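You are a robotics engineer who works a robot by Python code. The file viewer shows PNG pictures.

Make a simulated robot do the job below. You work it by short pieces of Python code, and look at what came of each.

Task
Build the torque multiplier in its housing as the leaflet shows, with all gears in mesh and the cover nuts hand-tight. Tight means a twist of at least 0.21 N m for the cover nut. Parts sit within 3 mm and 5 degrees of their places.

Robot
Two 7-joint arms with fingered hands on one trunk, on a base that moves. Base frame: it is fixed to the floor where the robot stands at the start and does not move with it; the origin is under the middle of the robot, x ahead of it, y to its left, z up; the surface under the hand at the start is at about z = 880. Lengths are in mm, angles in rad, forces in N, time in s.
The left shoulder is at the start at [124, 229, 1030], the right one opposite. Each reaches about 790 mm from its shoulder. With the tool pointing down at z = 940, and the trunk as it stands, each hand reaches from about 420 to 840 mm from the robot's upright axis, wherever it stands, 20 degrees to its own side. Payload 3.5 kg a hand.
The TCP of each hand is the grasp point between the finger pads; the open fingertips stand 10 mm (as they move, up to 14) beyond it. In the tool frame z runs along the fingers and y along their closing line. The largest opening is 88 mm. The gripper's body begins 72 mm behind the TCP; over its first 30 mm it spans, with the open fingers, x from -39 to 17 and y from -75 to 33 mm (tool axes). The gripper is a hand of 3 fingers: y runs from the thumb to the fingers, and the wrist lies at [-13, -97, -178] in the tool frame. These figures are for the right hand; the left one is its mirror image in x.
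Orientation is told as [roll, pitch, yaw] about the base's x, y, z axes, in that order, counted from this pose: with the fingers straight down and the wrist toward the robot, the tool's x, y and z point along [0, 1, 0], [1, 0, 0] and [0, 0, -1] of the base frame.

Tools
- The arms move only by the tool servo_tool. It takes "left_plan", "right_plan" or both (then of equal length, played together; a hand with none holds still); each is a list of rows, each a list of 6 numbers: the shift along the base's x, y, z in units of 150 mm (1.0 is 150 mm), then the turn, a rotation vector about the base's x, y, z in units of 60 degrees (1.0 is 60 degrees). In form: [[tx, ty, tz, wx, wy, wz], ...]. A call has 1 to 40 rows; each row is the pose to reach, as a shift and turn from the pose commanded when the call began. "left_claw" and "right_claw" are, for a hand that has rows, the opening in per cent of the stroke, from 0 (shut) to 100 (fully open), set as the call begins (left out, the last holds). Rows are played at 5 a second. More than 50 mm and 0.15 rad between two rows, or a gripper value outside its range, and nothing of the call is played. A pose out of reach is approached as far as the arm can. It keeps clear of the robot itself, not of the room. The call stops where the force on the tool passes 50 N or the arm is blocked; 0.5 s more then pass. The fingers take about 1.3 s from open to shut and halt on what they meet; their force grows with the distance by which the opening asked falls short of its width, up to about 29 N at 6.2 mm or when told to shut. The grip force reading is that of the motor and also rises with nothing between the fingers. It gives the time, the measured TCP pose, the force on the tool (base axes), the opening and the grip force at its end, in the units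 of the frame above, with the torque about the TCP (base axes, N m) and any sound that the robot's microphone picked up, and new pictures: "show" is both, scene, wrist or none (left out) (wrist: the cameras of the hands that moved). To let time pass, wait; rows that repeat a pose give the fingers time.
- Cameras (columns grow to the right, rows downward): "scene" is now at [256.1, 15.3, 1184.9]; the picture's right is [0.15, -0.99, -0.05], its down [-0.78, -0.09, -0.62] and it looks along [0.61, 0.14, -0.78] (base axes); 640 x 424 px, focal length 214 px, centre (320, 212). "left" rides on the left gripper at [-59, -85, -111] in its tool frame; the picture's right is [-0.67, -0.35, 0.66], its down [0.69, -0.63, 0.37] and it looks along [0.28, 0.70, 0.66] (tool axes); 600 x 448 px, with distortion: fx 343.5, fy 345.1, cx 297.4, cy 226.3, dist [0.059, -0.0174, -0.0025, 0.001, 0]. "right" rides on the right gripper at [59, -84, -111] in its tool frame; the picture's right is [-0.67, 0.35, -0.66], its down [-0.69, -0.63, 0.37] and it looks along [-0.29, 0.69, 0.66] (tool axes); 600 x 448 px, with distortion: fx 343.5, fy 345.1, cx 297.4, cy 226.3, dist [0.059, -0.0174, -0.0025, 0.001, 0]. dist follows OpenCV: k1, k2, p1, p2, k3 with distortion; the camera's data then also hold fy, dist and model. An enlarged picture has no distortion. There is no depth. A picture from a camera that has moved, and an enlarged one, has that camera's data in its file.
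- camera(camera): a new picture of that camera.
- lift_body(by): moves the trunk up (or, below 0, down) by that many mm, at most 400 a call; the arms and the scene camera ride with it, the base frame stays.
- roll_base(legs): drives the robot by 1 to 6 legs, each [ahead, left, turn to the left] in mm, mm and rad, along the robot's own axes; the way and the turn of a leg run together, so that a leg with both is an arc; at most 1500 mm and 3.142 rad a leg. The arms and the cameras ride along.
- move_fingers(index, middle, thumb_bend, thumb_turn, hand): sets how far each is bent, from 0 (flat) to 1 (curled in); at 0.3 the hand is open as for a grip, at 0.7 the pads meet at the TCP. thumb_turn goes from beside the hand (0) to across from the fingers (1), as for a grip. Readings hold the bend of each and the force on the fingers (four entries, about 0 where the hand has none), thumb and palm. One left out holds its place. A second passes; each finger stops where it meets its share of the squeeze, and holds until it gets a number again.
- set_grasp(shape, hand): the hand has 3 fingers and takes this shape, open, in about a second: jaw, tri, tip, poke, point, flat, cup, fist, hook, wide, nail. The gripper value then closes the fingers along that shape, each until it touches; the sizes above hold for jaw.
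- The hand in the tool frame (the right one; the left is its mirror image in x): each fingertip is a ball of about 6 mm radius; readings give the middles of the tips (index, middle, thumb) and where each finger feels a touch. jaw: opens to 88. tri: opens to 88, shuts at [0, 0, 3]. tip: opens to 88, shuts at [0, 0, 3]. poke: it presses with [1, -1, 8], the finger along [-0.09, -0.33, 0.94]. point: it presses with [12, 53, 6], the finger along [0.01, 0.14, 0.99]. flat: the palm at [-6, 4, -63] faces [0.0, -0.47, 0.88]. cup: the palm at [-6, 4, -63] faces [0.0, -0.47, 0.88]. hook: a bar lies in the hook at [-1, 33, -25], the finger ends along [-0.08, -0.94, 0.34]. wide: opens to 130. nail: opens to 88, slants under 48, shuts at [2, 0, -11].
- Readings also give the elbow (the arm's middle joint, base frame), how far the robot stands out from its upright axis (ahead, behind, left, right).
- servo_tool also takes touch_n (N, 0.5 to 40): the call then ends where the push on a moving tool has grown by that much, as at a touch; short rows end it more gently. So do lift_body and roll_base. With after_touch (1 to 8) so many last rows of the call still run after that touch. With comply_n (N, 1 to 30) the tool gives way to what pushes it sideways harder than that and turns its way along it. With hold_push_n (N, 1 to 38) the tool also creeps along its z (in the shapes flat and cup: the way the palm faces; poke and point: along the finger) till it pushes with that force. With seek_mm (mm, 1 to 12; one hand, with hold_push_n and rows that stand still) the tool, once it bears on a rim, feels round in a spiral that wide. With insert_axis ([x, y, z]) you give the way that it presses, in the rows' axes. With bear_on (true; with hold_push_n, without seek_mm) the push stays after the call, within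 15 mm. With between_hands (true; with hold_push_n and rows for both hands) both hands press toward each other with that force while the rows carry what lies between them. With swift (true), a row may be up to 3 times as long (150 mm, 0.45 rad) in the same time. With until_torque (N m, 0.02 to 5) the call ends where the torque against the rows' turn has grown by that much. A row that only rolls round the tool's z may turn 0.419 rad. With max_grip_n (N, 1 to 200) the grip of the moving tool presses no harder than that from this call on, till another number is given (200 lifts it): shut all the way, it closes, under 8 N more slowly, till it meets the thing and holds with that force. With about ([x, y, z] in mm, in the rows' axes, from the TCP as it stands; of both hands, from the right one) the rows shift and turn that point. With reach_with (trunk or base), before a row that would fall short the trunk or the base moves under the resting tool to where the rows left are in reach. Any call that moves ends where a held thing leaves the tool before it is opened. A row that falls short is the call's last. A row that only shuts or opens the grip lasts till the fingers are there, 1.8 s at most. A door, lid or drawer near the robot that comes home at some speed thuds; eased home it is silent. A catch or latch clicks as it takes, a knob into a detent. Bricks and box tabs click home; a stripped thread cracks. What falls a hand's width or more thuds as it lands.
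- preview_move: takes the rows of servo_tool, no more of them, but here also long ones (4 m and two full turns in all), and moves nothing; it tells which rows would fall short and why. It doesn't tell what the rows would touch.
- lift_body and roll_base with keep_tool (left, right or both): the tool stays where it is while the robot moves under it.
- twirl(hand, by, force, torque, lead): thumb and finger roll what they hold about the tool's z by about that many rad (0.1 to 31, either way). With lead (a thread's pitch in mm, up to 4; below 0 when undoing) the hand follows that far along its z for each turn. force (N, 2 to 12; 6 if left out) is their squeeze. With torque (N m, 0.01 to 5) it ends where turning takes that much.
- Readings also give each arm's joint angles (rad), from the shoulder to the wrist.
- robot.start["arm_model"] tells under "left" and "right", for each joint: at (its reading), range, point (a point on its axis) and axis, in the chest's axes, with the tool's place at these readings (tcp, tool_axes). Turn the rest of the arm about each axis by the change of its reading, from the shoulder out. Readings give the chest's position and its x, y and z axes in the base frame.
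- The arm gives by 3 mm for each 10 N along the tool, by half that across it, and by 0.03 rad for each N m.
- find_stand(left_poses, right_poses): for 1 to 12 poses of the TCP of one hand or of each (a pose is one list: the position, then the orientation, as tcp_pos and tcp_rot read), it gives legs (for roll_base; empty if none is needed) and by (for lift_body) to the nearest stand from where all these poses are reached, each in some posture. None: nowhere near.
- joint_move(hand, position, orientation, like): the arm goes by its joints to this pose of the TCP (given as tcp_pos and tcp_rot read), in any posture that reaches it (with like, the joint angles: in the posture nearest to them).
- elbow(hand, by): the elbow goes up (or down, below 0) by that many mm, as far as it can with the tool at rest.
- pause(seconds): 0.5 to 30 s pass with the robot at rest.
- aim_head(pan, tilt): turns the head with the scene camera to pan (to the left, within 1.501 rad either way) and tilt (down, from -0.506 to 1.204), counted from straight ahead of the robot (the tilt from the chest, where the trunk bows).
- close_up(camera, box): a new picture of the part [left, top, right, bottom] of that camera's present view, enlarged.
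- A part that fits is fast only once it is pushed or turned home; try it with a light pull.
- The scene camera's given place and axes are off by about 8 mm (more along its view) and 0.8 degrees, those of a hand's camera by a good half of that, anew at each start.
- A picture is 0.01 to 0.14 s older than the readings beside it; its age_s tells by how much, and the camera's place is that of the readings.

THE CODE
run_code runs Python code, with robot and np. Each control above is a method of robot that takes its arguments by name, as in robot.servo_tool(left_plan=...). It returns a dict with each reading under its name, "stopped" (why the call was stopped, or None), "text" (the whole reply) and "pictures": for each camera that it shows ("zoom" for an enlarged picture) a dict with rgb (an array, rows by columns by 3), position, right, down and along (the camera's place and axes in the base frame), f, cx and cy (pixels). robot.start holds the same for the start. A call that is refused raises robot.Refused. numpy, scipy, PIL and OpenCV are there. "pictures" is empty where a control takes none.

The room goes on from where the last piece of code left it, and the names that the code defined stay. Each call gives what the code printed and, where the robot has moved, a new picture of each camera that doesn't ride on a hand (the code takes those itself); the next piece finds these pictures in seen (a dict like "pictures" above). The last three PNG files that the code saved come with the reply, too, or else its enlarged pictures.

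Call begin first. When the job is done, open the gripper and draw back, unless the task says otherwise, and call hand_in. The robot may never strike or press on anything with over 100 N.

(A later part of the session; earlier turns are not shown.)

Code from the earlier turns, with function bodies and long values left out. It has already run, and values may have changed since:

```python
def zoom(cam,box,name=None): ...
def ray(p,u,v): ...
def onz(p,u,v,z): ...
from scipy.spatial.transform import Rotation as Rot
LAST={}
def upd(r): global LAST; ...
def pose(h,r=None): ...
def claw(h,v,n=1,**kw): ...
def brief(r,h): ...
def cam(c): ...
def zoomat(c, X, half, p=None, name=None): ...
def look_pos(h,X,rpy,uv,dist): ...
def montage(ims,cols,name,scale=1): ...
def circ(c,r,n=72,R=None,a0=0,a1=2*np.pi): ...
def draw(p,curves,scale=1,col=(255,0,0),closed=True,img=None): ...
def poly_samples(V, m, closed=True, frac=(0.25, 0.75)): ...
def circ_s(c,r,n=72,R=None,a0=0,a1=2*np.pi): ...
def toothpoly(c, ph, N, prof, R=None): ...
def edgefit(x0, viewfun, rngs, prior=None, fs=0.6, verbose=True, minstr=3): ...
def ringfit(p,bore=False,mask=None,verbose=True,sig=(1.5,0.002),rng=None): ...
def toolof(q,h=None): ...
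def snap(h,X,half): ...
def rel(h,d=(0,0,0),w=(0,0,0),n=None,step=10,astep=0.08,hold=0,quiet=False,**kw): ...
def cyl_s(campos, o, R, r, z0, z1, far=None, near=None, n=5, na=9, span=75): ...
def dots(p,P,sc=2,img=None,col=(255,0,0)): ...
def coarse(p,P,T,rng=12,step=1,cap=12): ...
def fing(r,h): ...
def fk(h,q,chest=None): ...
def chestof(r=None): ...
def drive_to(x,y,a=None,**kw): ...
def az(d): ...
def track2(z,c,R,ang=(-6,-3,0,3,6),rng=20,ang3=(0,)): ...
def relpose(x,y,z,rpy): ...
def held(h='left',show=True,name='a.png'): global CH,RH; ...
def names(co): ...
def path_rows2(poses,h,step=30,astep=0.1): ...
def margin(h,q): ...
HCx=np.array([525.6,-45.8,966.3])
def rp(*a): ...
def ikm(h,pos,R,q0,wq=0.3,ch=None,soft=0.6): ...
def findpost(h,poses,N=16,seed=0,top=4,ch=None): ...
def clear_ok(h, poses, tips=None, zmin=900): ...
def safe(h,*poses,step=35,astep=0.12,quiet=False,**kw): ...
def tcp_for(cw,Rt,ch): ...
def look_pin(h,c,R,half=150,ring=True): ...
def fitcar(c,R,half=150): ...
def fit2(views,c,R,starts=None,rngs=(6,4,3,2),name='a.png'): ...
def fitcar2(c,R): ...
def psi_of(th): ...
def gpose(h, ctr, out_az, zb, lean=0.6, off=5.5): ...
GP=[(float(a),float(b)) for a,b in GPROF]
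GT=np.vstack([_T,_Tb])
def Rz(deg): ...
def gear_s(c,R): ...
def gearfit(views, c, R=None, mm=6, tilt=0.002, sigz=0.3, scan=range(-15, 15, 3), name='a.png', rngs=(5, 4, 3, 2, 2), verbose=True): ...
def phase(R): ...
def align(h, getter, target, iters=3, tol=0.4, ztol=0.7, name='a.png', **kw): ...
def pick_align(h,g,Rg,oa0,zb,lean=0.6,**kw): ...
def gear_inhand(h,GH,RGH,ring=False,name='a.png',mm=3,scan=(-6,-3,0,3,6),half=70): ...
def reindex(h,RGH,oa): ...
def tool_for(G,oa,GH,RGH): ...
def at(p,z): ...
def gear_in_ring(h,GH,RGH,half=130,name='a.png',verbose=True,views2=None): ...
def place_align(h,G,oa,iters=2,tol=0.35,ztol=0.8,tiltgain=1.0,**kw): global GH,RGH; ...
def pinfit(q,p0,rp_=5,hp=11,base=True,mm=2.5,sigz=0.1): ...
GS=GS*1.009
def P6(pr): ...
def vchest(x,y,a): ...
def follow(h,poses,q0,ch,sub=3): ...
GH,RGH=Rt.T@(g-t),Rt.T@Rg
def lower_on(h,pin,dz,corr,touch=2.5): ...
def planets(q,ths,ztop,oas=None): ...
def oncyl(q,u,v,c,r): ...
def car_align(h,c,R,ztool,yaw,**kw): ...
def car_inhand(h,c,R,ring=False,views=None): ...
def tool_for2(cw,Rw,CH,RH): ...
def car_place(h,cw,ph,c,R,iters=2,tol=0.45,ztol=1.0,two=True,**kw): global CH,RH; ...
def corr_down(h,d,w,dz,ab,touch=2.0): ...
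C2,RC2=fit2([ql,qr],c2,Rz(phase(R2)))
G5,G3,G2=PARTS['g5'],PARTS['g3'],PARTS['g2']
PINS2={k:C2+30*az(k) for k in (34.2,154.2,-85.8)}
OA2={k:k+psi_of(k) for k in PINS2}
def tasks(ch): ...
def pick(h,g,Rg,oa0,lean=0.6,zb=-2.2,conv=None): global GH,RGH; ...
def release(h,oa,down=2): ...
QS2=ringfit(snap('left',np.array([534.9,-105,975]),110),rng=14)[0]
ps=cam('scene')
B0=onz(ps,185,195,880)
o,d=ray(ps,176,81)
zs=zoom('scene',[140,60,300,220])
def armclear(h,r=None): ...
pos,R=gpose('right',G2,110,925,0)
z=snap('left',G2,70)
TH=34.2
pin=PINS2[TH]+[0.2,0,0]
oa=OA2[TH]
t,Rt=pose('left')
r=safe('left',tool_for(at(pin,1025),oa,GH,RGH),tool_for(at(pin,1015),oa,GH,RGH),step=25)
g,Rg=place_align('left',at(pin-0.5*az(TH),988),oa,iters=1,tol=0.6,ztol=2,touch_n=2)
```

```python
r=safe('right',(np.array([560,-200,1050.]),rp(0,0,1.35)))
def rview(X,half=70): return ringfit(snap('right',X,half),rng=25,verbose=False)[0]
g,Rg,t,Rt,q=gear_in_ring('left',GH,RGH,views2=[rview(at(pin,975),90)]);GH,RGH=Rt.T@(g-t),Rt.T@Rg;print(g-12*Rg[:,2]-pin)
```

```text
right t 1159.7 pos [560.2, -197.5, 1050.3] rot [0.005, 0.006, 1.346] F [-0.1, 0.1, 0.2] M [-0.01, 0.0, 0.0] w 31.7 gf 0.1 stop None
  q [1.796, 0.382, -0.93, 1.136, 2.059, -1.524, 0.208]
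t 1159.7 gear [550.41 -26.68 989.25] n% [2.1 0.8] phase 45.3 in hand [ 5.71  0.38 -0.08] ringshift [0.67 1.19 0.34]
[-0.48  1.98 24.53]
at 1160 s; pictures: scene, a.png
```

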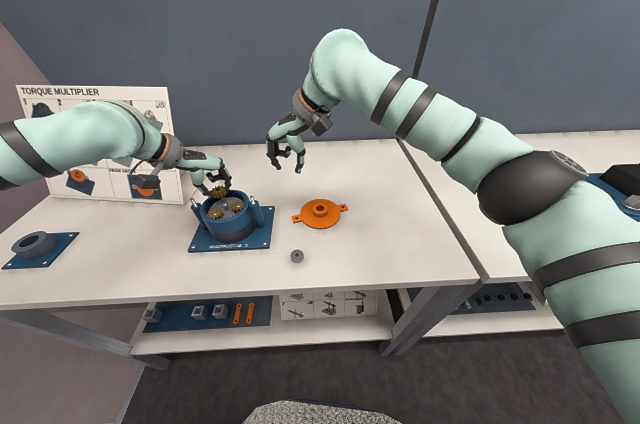

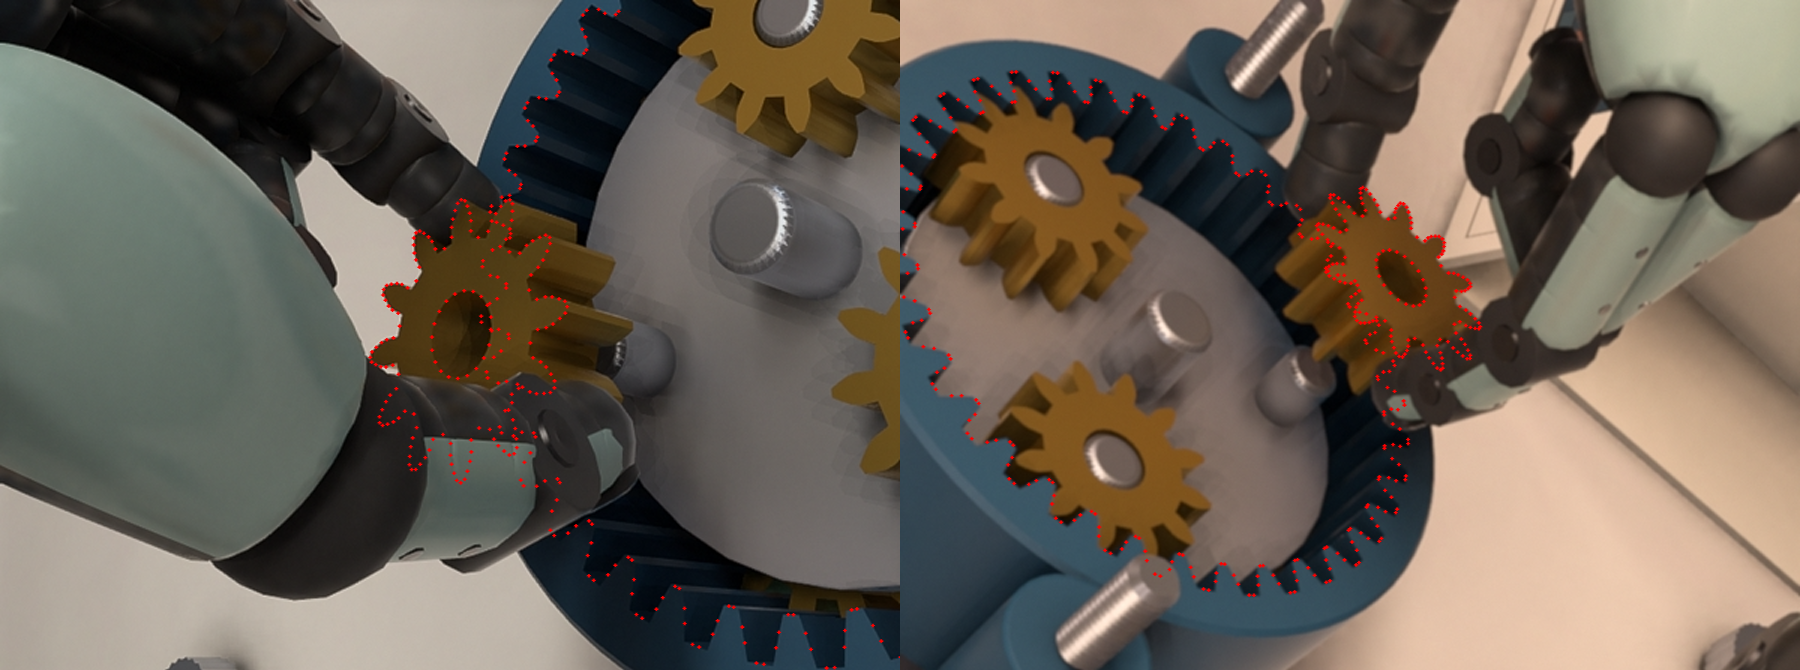

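```python
def place_align2(h,G,oa,iters=2,tol=0.6,ztol=1.0,**kw):
    global GH,RGH
    for it in range(iters+1):
        g,Rg,t,Rt,q=gear_in_ring(h,GH,RGH,views2=[rview(at(G,970),90)])
        GH,RGH=Rt.T@(g-t),Rt.T@Rg
        d=np.array(G)-g;w=Rot.from_matrix(Rz(oa)@Rg.T).as_rotvec()
        print('   err',d,np.degrees(w))
        if (np.linalg.norm(d[:2])<tol and abs(d[2])<ztol and abs(w[2])<0.02 and np.linalg.norm(w[:2])<0.025) or it==iters: break
        r=rel(h,d,w,n=max(2,int(np.ceil(np.linalg.norm(d)/3.5))),hold=1,quiet=True,about=[float(a) for a in g-t],**kw)
        if r['stopped']: brief(r,h);break
    return g,Rg
G=at(pin-0.5*az(TH),980.5)
g,Rg=place_align2('left',G,oa,iters=3,touch_n=2)
e=(G-(g-12*Rg[:,2]))[:2]
if np.linalg.norm(e)<0.9:
    g,Rg=lower_on('left',pin,10,0.5*e,touch=2.0)
    g,Rg,t,Rt,q=gear_in_ring('left',GH,RGH,views2=[rview(at(G,970),90)]);print(g-pin)
```

```text
t 1159.7 gear [550.41 -26.69 989.25] n% [2.1 0.8] phase 45.3 in hand [ 5.7   0.38 -0.08] ringshift [0.66 1.22 0.31]
   err [-0.19 -2.35 -8.75] [ 0.46 -1.2   0.36]
t 1160.7 gear [550.53 -30.43 981.62] n% [-0.   0.4] phase 45.6 in hand [5.8  0.46 0.03] ringshift [-1.07 -0.36  0.19]
   err [-0.3   1.39 -1.12] [0.2  0.02 0.07]
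t 1161.5 gear [549.54 -29.22 980.45] n% [-0.   0.2] phase 45.6 in hand [5.75 0.43 0.  ] ringshift [ 0.14 -0.52  0.36]
   err [0.68 0.18 0.05] [0.13 0.   0.05]
t 1162.5 gear [550.17 -28.13 980.56] n% [ 0.  -0.3] phase 44.8 in hand [ 5.99  0.54 -0.02] ringshift [0.04 0.7  0.62]
   err [ 0.06 -0.91 -0.06] [-0.16 -0.01  0.89]
at 1162 s; pictures: scene, a.png
```

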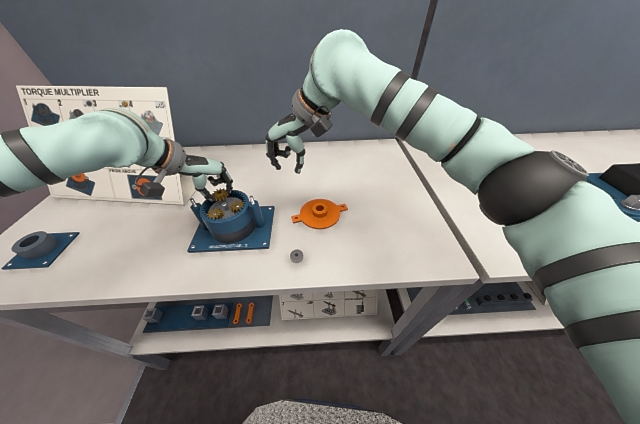

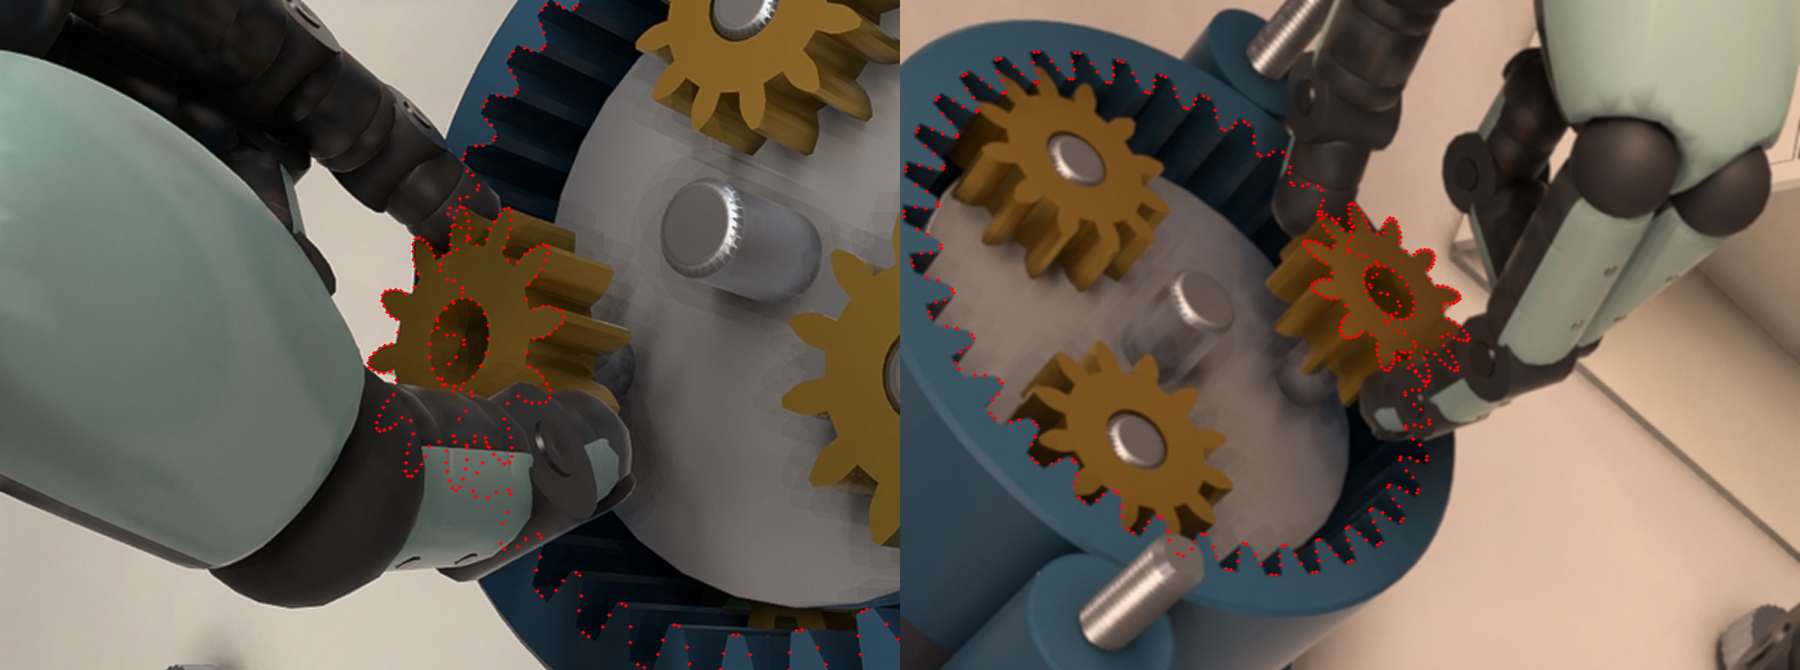

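```python
g,Rg=lower_on('left',pin,9,(0.1,-0.6),touch=2.0)
g,Rg,t,Rt,q=gear_in_ring('left',GH,RGH,views2=[rview(at(G,970),90)]);print(g-pin)
```

```text
left t 1164.7 pos [547.4, -33.6, 971.2] rot [0.113, -0.017, -0.777] F [-0.5, -0.4, -0.7] M [-0.02, -0.01, -0.01] w 21.9 gf 2.9 stop None
  tips [[-0.3, 18.7, 3.9], [7.1, -2.7, -45.1], [-0.2, -18.8, 3.4]] ff [4.9, 0.0, 0.1, 0.0, 4.8, 0.0] touch [[0.3, 14.5, 4.0], None, [-0.2, -14.2, 3.0]]
t 1164.7 gear [551.19 -29.48 971.33] n% [-1.5  0.2] phase 46.1 in hand [5.98 0.77 0.74] ringshift [ 0.41 -0.24  0.01]
[ 0.55 -0.72 18.6 ]
t 1164.7 gear [550.37 -29.37 972.19] n% [-0.9 -1. ] phase 46.1 in hand [ 5.58  0.12 -0.18] ringshift [ 0.43 -0.24  0.03]
[-0.27 -0.61 19.47]
at 1165 s; pictures: scene, a.png
```

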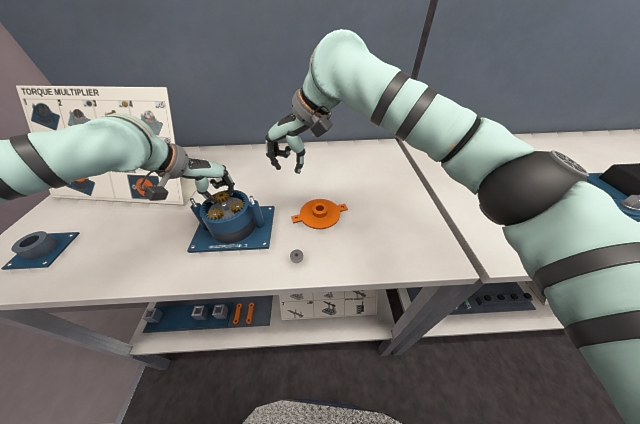

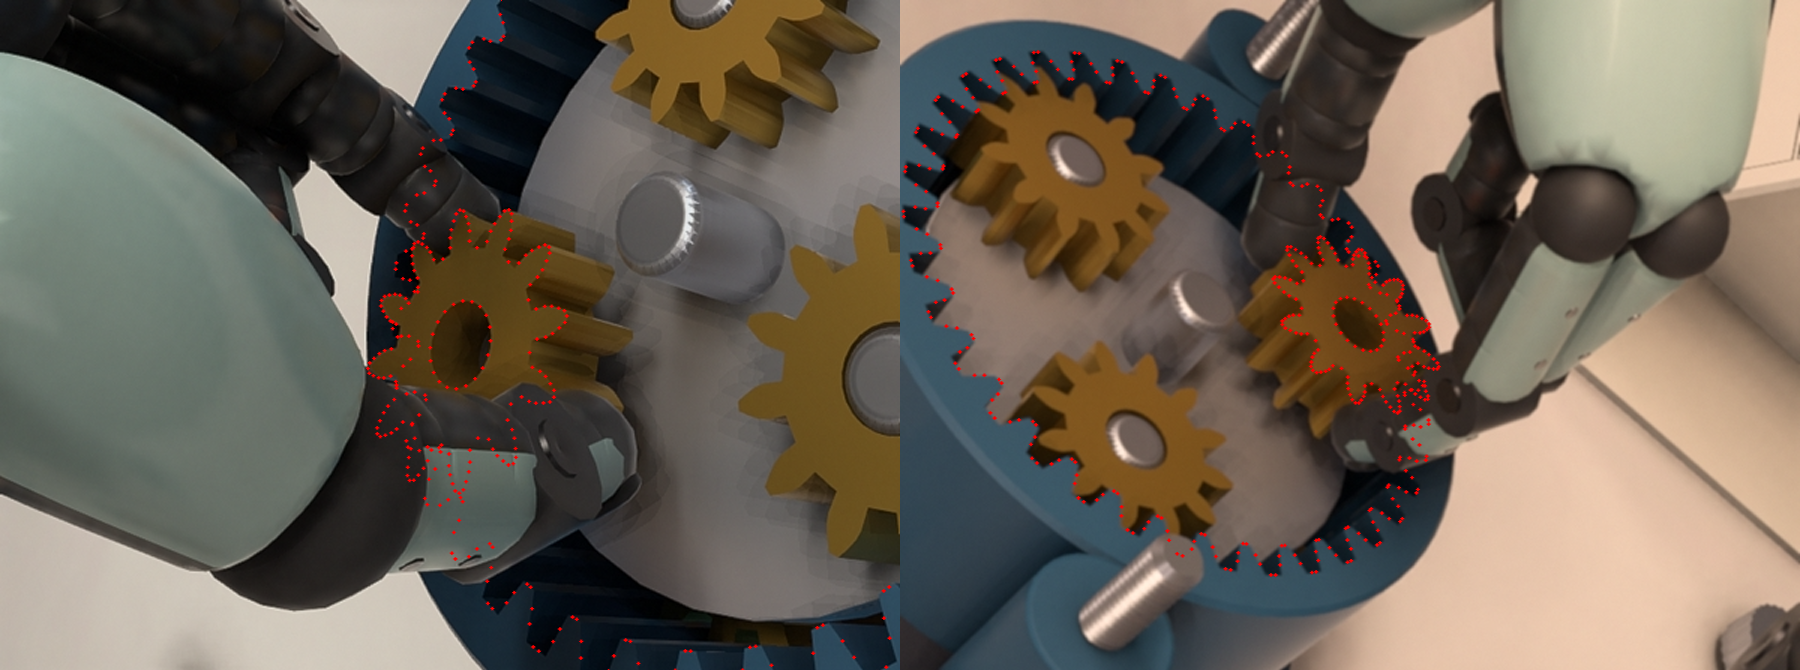

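```python
release('left',oa,down=2)
r=safe('left',(np.array([520,20,1060.]),rp(0,0,-0.5)))
VP=[-0.5,0.3,0.2]
pos=look_pos('left',at(HCx,965),VP,(450,270),245);print(pos)
r=safe('left',(pos,rp(*VP)))
q=ringfit(snap('left',at(HCx,965),125),rng=14)[0];print(q['position'])
PU=planets(q,(34.2,154.2,-85.8),964.7)
QV=q;QR=rview(at(HCx,975),110)
```

```text
left t 1165.4 pos [547.1, -32.0, 968.9] rot [0.113, -0.017, -0.777] F [0.6, -0.7, -1.1] M [0.01, 0.0, 0.01] w 21.8 gf 3.3 stop None
left t 1166.8 pos [547.0, -31.9, 969.2] rot [0.113, -0.017, -0.777] F [0.0, 0.1, -0.2] M [0.0, -0.01, 0.0] w 28.4 gf 0.1 stop None
  tips [[0.8, 22.4, 4.1], [8.0, -2.9, -40.7], [0.2, -23.0, 2.6]] ff [0.1, 0.1, 0.0, 0.0, 0.0, 0.1] touch None
left t 1168.1 pos [545.3, -33.3, 980.1] rot [0.113, -0.017, -0.777] F [-0.4, -0.4, 0.0] M [0.01, 0.01, 0.01] w 28.4 gf 0.0 stop None
left t 1169.9 pos [541.6, -36.4, 1015.6] rot [0.113, -0.018, -0.775] F [-0.7, -0.1, 0.0] M [0.01, -0.02, 0.01] w 28.4 gf 0.1 stop None
left t 1171.1 pos [520.6, 21.6, 1059.8] rot [-0.004, 0.006, -0.496] F [0.6, 1.1, -0.3] M [0.01, -0.02, 0.01] w 28.4 gf 0.0 stop None
  q [1.557, 1.758, -1.101, 1.895, 2.199, -1.23, 0.405]
[ 514.49   43.61 1044.08]
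left t 1173.2 pos [511.9, 40.6, 1043.2] rot [-0.494, 0.294, 0.196] F [-0.4, -0.5, 0.6] M [0.03, -0.02, -0.02] w 28.4 gf 0.1 stop None
  q [1.513, 1.808, -1.176, 1.808, 2.339, -1.255, 1.136]
n 287 median px 0.07 inl 0.99
 ring shift [-0.6  -1.68  0.15] turn deg [-0.01 -0.01  0.08]
[ 471.27   32.9  1183.43]
[550.71 -28.67 964.13] az 34.3 r 30.4 n% [-0.68 -0.94] phase 45.6 ideal 45.5
[498.61 -32.56 964.33] az 153.9 r 30.1 n% [ 0.55 -1.66] phase 166.5 ideal 166.3
[527.59 -75.25 964.5 ] az -86.1 r 29.5 n% [0.12 0.3 ] phase -75.8 ideal -73.6
at 1173 s; pictures: scene, a.png
```

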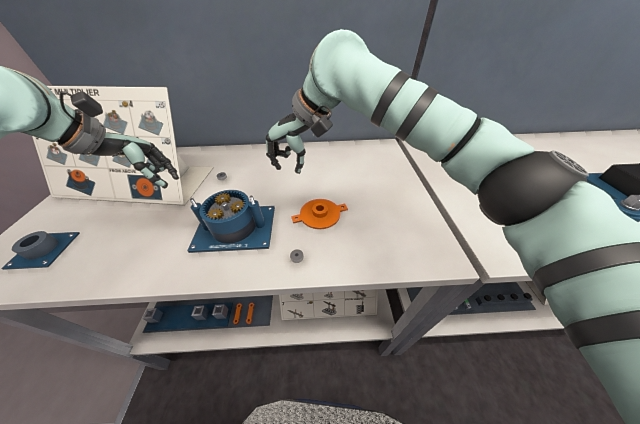

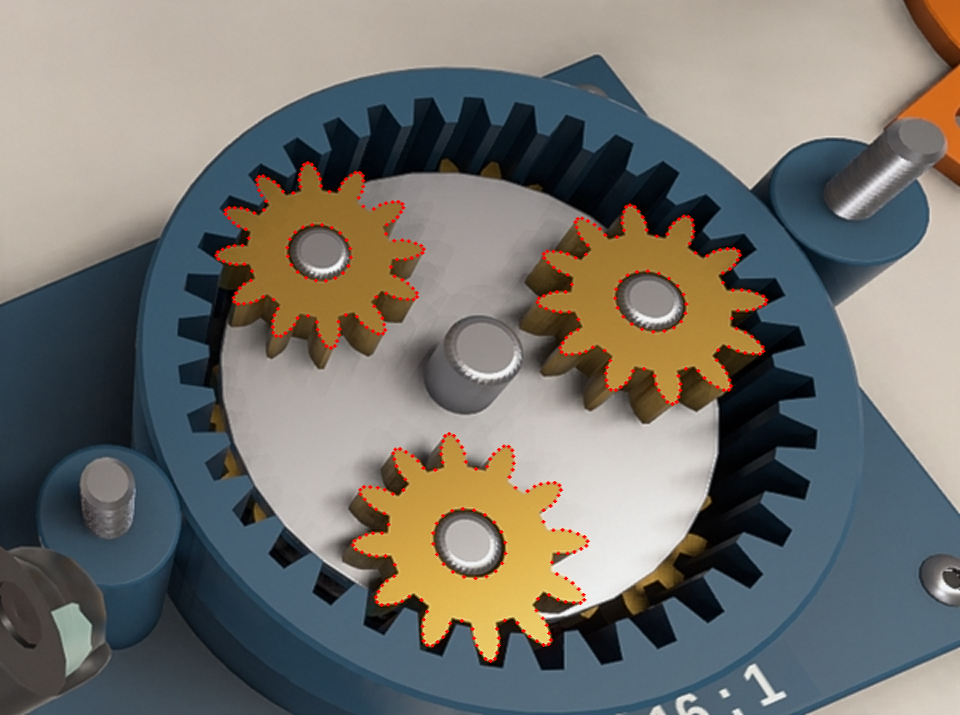

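```python
def studS(q,x):
    c=np.array([x[0],x[1],x[2]]);I=np.eye(3)
    P1,T1=cyl_s(q['position'],c,I,x[4],2,x[3]-3,None,None)
    P2,T2=circ_s(c+[0,0,x[3]],x[5],14);P3,T3=circ_s(c+[0,0,-0.3],x[6],30)
    return np.vstack([P1,P2,P3]),np.vstack([T1,T2,T3])
STUD=[]
for x0,V in (([516.6,18.7,966.3,20,4,2.9,11],[QV,QR]),([534.6,-110.4,966.3,20,4,2.9,11],[QV,QR,QS2])):
    try:
        x,s=edgefit(x0,lambda x:[(q,*studS(q,x),0) for q in V],(8,6,4,3,2,2),lambda x:(x[4:]-np.array(x0)[4:])/0.5,minstr=1.5);print(x);STUD.append(x)
    except Exception as e: print('err',e)
montage([dots(q,np.vstack([studS(q,x)[0] for x in STUD]),1.3) for q in (QV,QR,QS2)],2,'a.png')
```

```text
n 100 median px 0.24 inl 0.86
[516.38  19.4  966.52  21.89   3.99   2.94  11.4 ]
n 146 median px 0.32 inl 0.85
[ 534.87 -111.15  966.34   20.61    3.87    3.97   11.49]
at 1173 s; pictures: a.png
```

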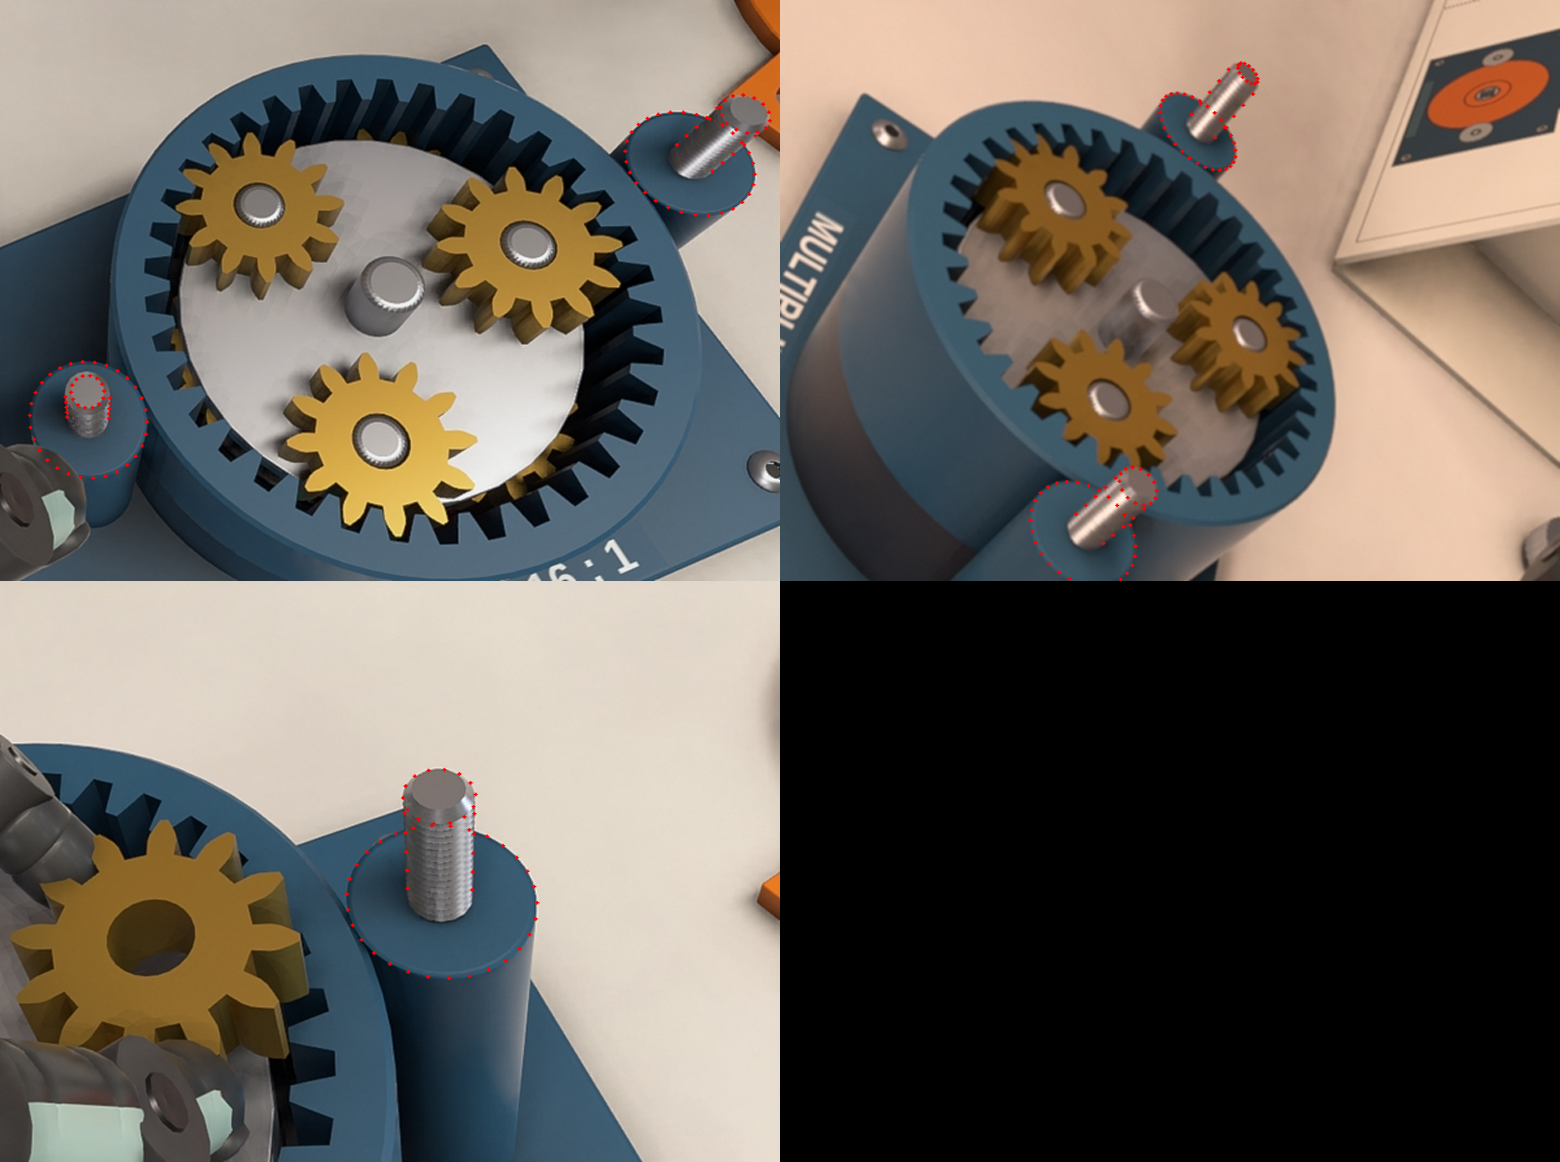

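```python
S1=np.array([516.38,19.4,966.3]);S2=np.array([534.87,-111.15,966.3])
r=safe('right',(np.array([520,-380,1080.]),rp(0,0,0.8)))
r=safe('left',(np.array([480,0,1070.]),rp(0,0,0.2)))
r=drive_to(-120,60,0.0);brief(r,'left');brief(r,'right')
SUN=np.array([338,473,892.])
r=claw('left',50,n=1)
r=safe('left',(SUN+[-45,-15,110],rp(0,0,0.3)));armclear('left')
z=snap('left',SUN+[0,0,15],110);zs=zoomat('scene',SUN+[0,0,15],45)
montage([z['rgb'],zs['rgb'],z['full']['rgb']],2,'a.png',scale=1.3)
```

```text
right t 1175.1 pos [521.5, -380.5, 1080.0] rot [-0.005, -0.001, 0.808] F [-1.1, -0.2, -0.3] M [0.0, 0.05, 0.0] w 31.7 gf 0.1 stop None
  q [1.716, 1.037, -0.962, 1.866, 1.988, -1.51, 0.89]
left t 1176.4 pos [483.7, -1.1, 1072.2] rot [0.003, -0.001, 0.199] F [-0.5, 0.3, -0.2] M [0.0, 0.05, 0.0] w 28.3 gf 0.1 stop None
  q [1.681, 1.752, -1.089, 2.203, 1.925, -1.653, 1.62]
base [-117.7, 59.7, -0.005] None
left t 1179.6 pos [351.8, 372.8, 1071.6] rot [0.001, 0.004, 0.201] F [-0.4, 0.2, 0.6] M [0.0, 0.01, -0.02] w 28.3 gf 0.1 stop None
right t 1179.6 pos [392.2, -7.8, 1079.5] rot [-0.003, -0.002, 0.811] F [-0.6, 0.0, 0.0] M [0.02, -0.01, -0.04] w 31.7 gf 0.0 stop None
left t 1181.8 pos [294.8, 458.2, 999.5] rot [0.002, -0.002, 0.305] F [0.3, -0.6, 0.1] M [-0.01, 0.0, -0.01] w 41.5 gf 0.1 stop None
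  q [1.457, 2.133, -1.229, 2.368, 1.655, -1.203, 1.435]
 elbow [ -58.  574. 1222.] wrist [ 193.  441. 1179.] [('stud1', 543), ('stud2', 659), ('hub', 597), ('leaflet', 454)]
at 1182 s; pictures: scene, a.png
```

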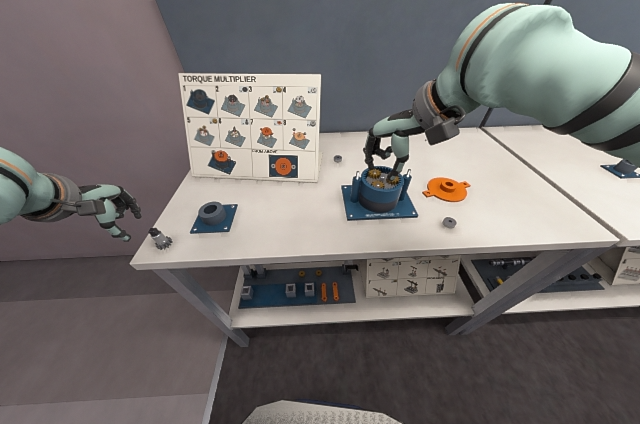

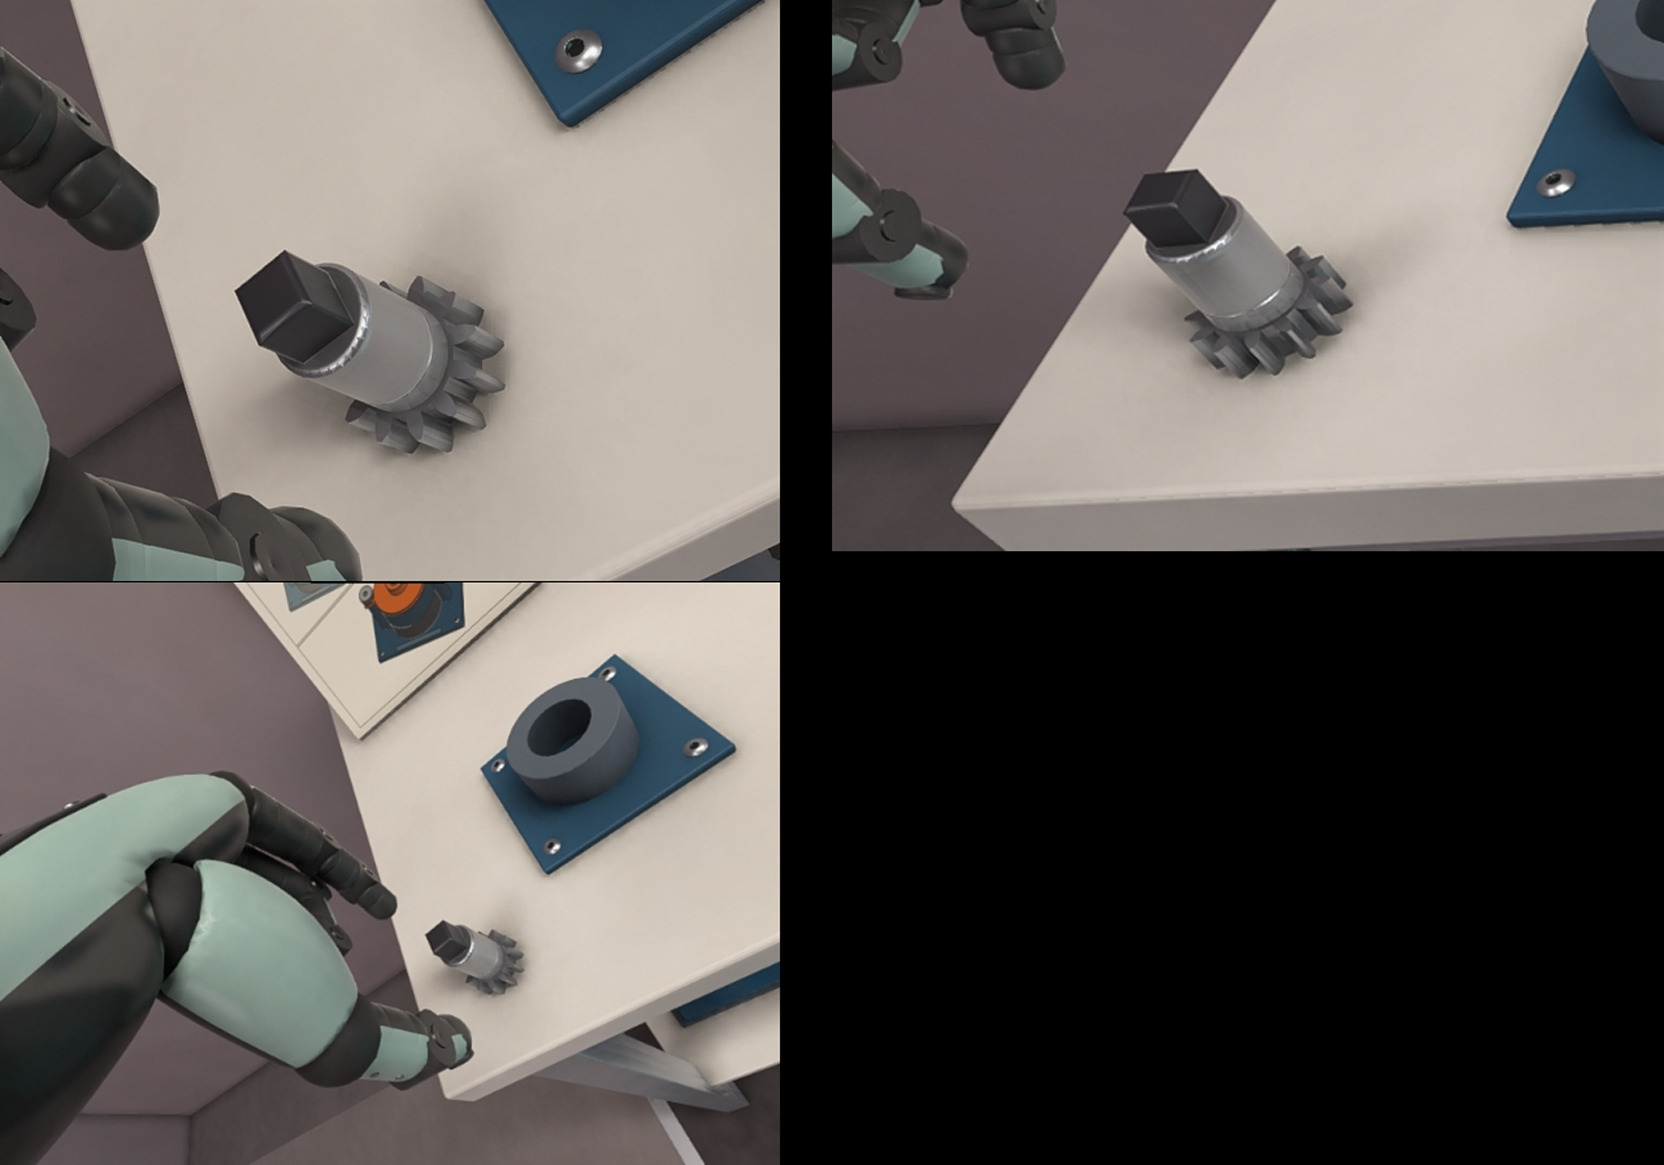

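```python
X=onz(z,422/1.3,362/1.3,892);print(X)
sg,Rsg=gearfit([z],X,mm=6,sigz=0.5,name=None);print(sg,phase(Rsg))
def onaxis(q,u,v,c):
    o,d=ray(q,u,v);s=((c-o)[:2]@d[:2])/(d[:2]@d[:2]);return o+s*d
cor=[(286,250),(314,292),(264,336),(235,291)]
m=np.mean(cor,0)/1.3;top=onaxis(z,*m,sg);print('top',top)
Q4=[onz(z,u/1.3,v/1.3,top[2]) for u,v in cor];print([(round(np.linalg.norm((a-top)[:2]),2),round(np.degrees(np.arctan2(*(a-top)[1::-1])),1)) for a in Q4])
im=draw(z,[toothpoly(sg,np.radians(phase(Rsg)),12,GP)]+[circ(at(sg,zz),11) for zz in (896,918,920)],2.2)
montage([im],1,'a.png')
```

```text
[329.23 478.34 892.  ]
n 105 median px 0.28 inl 0.93
[332.36 483.1  891.49] -2.2756620182676737
top [333.13 482.34 935.12]
[(np.float64(7.89), np.float64(-32.0)), (np.float64(8.43), np.float64(-114.1)), (np.float64(8.01), np.float64(149.4)), (np.float64(9.08), np.float64(64.1))]
at 1182 s; pictures: a.png
```

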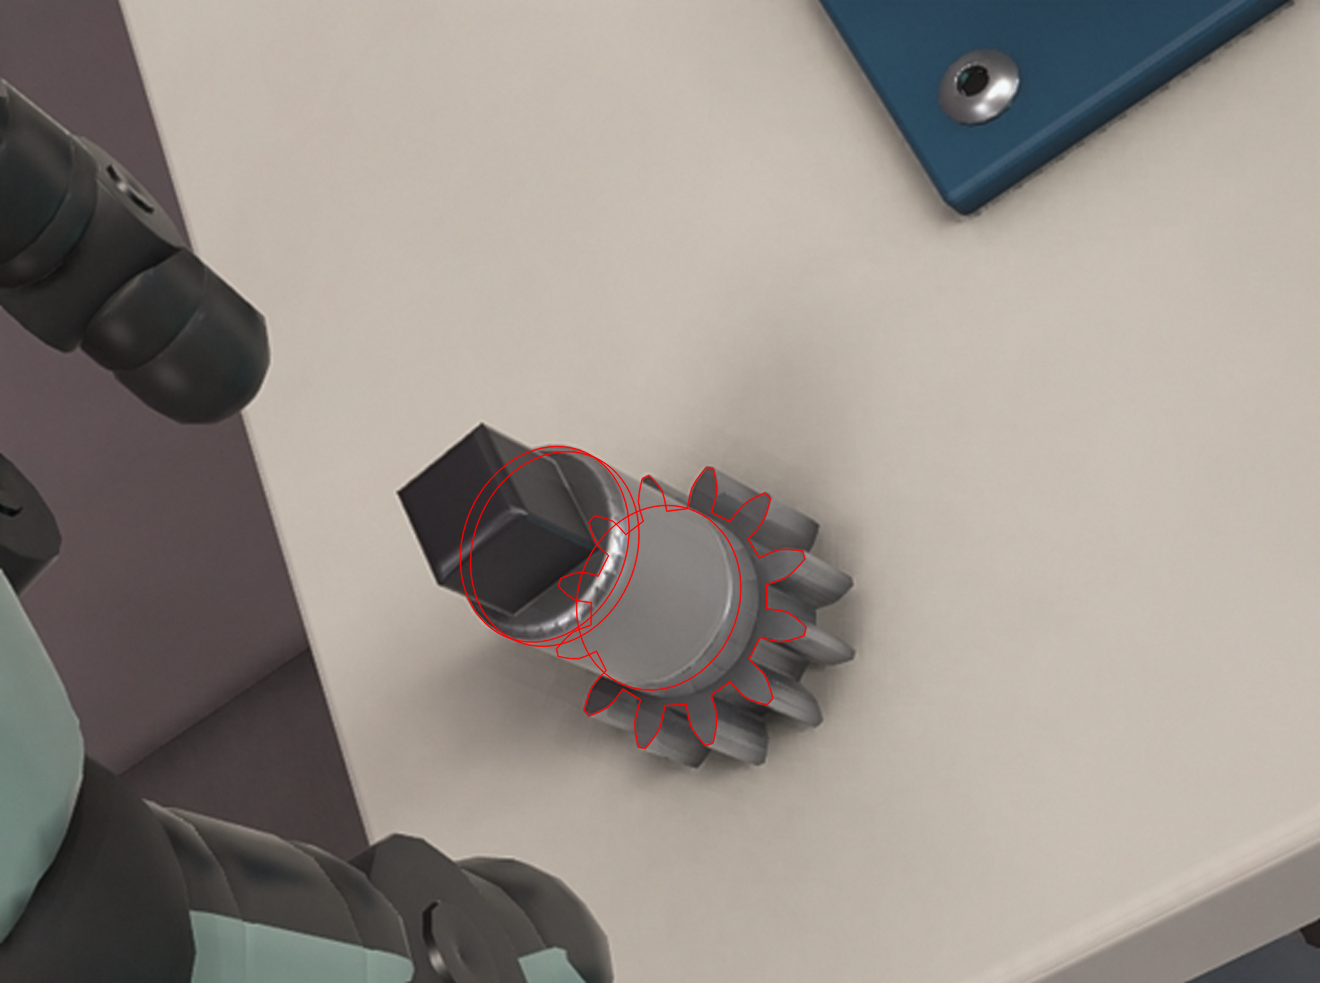

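```python
SD=np.array([43.5,6.35,15.0,11.0,29.0])  # top height, half square, square turn deg, collar r, collar top
def sun_s(q,c,R,D=None):
    Ht,hs,al,rc,hc=SD if D is None else D
    cl=R.T@(q['position']-c);a0=np.arctan2(cl[1],cl[0])
    ang=np.arctan2(GS[:,1],GS[:,0]);m=(np.linalg.norm(GS[:,:2],axis=1)>8)&(np.cos(ang-a0)>-0.45)
    P1,T1=c+GS[m]@R.T,GT[m]@R.T
    P2,T2=cyl_s(q['position'],c,R,rc,10,hc-2,None,None,n=7)
    V=np.array([[hs,hs,Ht-0.3],[-hs,hs,Ht-0.3],[-hs,-hs,Ht-0.3],[hs,-hs,Ht-0.3]])@Rz(al).T
    P3,T3=poly_samples(V,5,frac=(0.15,0.85))
    mid=np.repeat((V+np.roll(V,-1,0))/2,5,0);far=(mid[:,:2]@cl[:2])<0
    P3,T3=P3[far],T3[far]
    lat=V[:,:2]@np.array([-np.sin(a0),np.cos(a0)]);P4=[];T4=[]
    for k in (np.argmax(lat),np.argmin(lat)):
        for zz in np.linspace(hc+3,Ht-2,5): P4.append([V[k,0]*0.985,V[k,1]*0.985,zz]);T4.append([0,0,1.])
    P5=np.vstack([P3,P4]);T5=np.vstack([T3,T4])
    return np.vstack([P1,P2,c+P5@R.T]),np.vstack([T1,T2,T5@R.T])
def sunfit(views,c,R,dims=False,tilt=0.05,mm=3,scan=(-3,0,3),name='a.png',rngs=(7,5,4,3,2,2),sigz=3):
    global SD
    q=views[0];depth=(c-q['position'])@q['along'];best=(-1,)
    for a in scan:
        Ra=R@Rz(a);d,sc=coarse(q,*sun_s(q,c,Ra),rng=int(mm*q['f']/depth),step=2,cap=8)
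        if sc>best[0]: best=(sc,c+d,Ra)
    _,c1,R1=best
    cams=[dict(v) for v in views]
    def RR(x): return Rot.from_rotvec(x[3:6]).as_matrix()@R1
    # samples chosen once in the part's frame so that their number stays fixed
    def loc(v,D): P,T=sun_s(v,c1,R1,D);return (P-c1)@R1,T@R1
    L0=[loc(v,SD) for v in views]
    def vf(x):
        L=[loc(v,x[6:]) for v in views] if dims else L0
        return [(v,x[:3]+P@RR(x).T,T@RR(x).T,0) for v,(P,T) in zip(views,L)]
    x0=np.r_[c1,0,0,0,SD] if dims else np.r_[c1,0,0,0]
    pr=lambda x:np.r_[x[3:5]/tilt,(x[2]-c[2])/sigz,((x[6:]-SD)/np.array([3,0.3,5,0.3,0.1]) if dims else [])]
    x,s=edgefit(x0,vf,rngs,pr,minstr=1.5,verbose=dims)
    if name: montage([dots(a[0],a[1],1.4) for a in vf(x)],2,name)
    if dims: SD=x[6:].copy();print('dims',SD)
    return x[:3],RR(x)
r=claw('left',32,n=1)
r=safe('left',(at(sg,955),rp(0,0,np.radians(12.7))),step=15)
z1=snap('left',sg+[0,0,20],100)
sg,Rsg=sunfit([z1],sg,Rsg,dims=True,tilt=0.001,sigz=1);print(sg,phase(Rsg))
```

```text
left t 1184.4 pos [330.7, 482.6, 957.1] rot [-0.003, 0.001, 0.221] F [-0.8, -0.4, 0.1] M [0.01, 0.0, 0.0] w 27.7 gf 0.1 stop None
  q [1.374, 2.028, -1.325, 2.204, 1.511, -0.986, 1.255]
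n 119 median px 0.08 inl 0.94
dims [44.24  6.31 15.61 11.01 29.  ]
[333.01 481.5  891.19] -2.3629315753303906
at 1184 s; pictures: scene, a.png
```

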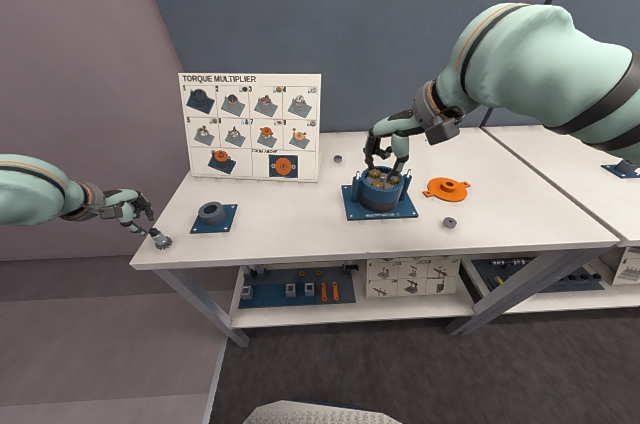

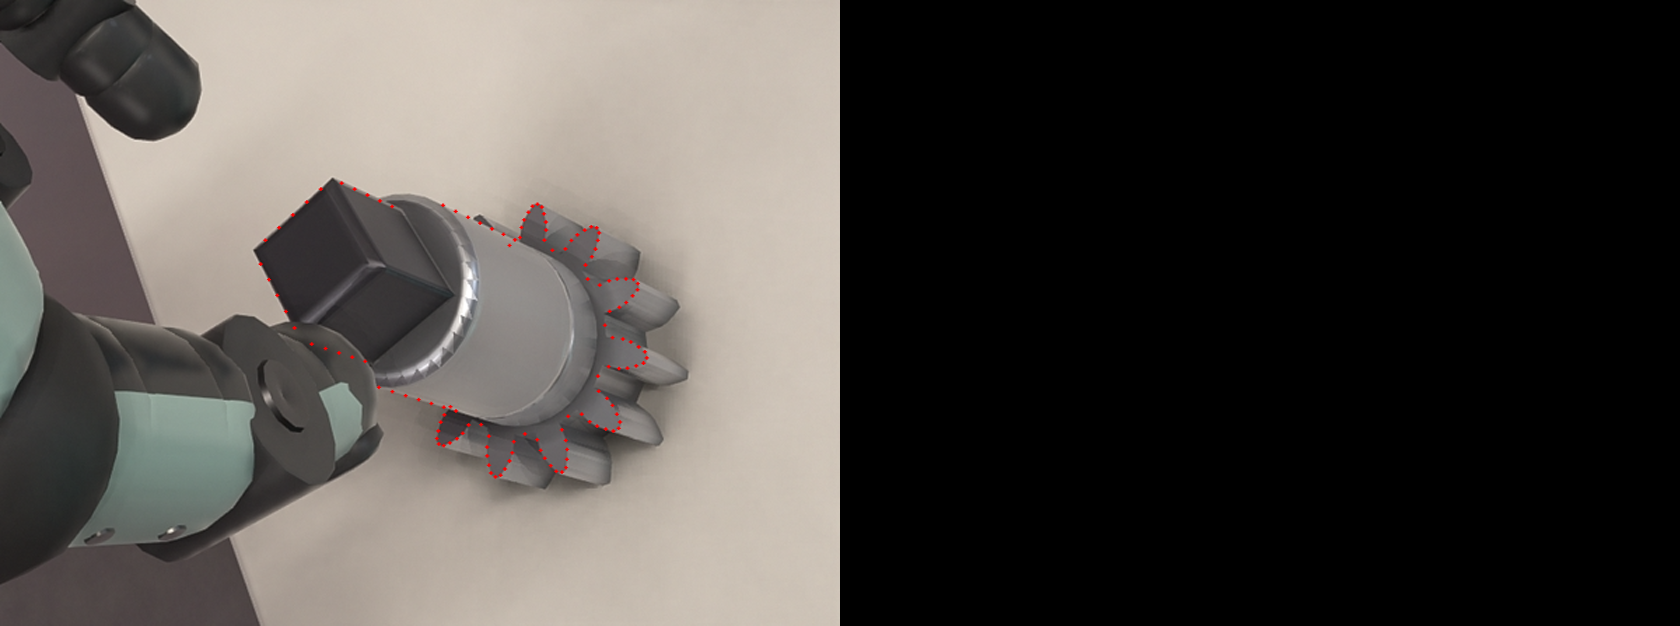

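```python
S={'c':sg,'R':Rsg}
def getter():
    z=snap('left',S['c']+[0,0,15],100)
    S['c'],S['R']=sunfit([z],S['c'],Rz(phase(S['R'])),tilt=0.002,scan=(0,))
    t,Rt=toolof(z['full']);return (S['c'],S['R']),t,Rt
def target(f):
    R=rp(0,0,np.radians(phase(f[1])+15.2));return f[0]-R@np.array([0,0,41.2]),R
sg,Rsg=align('left',getter,target,iters=4,tol=0.55,ztol=0.8,touch_n=2);fing(LAST,'left')
r=claw('left',0,n=7,max_grip_n=7);brief(r,'left');fing(r,'left')
r=rel('left',[0,0,6],n=3,hold=3);print(r['left_mean force']);fing(r,'left')
def sun_inhand(h,ring=False,views=None):
    global SH_,RSH
    t,Rt=pose(h);z=snap(h,t+Rt@SH_+[0,0,10],130 if ring else 100)
    q=ringfit(z,rng=14,verbose=False)[0] if ring else z
    t,Rt=toolof(q if ring else z['full'])
    c,R=sunfit([q]+(views or []),t+Rt@SH_,Rt@RSH,tilt=0.1,mm=4)
    SH_,RSH=Rt.T@(c-t),Rt.T@R
    print('t',LAST['clock'],'c',c,'bottom-HC',(c-12*R[:,2]-at(C2,0)),'n%',R[:2,2].round(3)*100,'phase %.1f'%phase(R),'in tool',SH_)
    return c,R
SH_=np.array([0,0,41.2]);RSH=pose('left')[1].T@Rsg
c3,R3=sun_inhand('left')
```

```text
err [  0.53  -0.46 -23.08] [ 0.19 -0.04  0.15]
 err [ 0.64 -0.3  -0.33] [-0.32 -0.22  0.08]
 err [0.16 0.28 0.11] [0.21 0.37 0.07]
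  tips [[-0.5, 20.1, 3.2], [7.3, -2.5, -39.3], [0.2, -20.3, 2.2]] ff [0.0, 0.0, 0.0, 0.0, 0.1, 0.0] touch None
left t 1189.5 pos [332.5, 480.7, 932.2] rot [-0.004, -0.005, 0.22] F [-0.3, -0.5, -0.1] M [0.0, 0.01, 0.02] w 7.9 gf 7.0 stop None
  tips [[0.3, 11.0, 3.2], [6.9, -2.4, -49.1], [0.2, -9.5, 2.6]] ff [6.0, 0.0, 0.0, 0.0, 6.3, 0.0] touch [[0.3, 8.1, 2.5], None, [0.8, -4.7, 2.1]]
left t 1190.8 pos [331.9, 481.9, 940.2] rot [-0.004, -0.005, 0.22] F [0.9, 0.1, -1.1] M [0.0, 0.05, -0.01] w 7.5 gf 7.0 stop None
[0.29, 0.11, -1.27]
  tips [[-0.2, 11.9, 4.1], [6.9, -2.4, -49.1], [0.2, -9.5, 2.6]] ff [6.2, 0.0, 0.0, 0.1, 6.0, 0.0] touch [[0.0, 6.6, 2.2], None, [-0.1, -5.4, 2.4]]
t 1190.8 c [332.22 482.38 898.59] bottom-HC [-193.92  527.82  886.6 ] n% [4.2 1.6] phase -2.6 in tool [ 0.51 -0.25 40.91]
at 1191 s; pictures: scene, a.png
```

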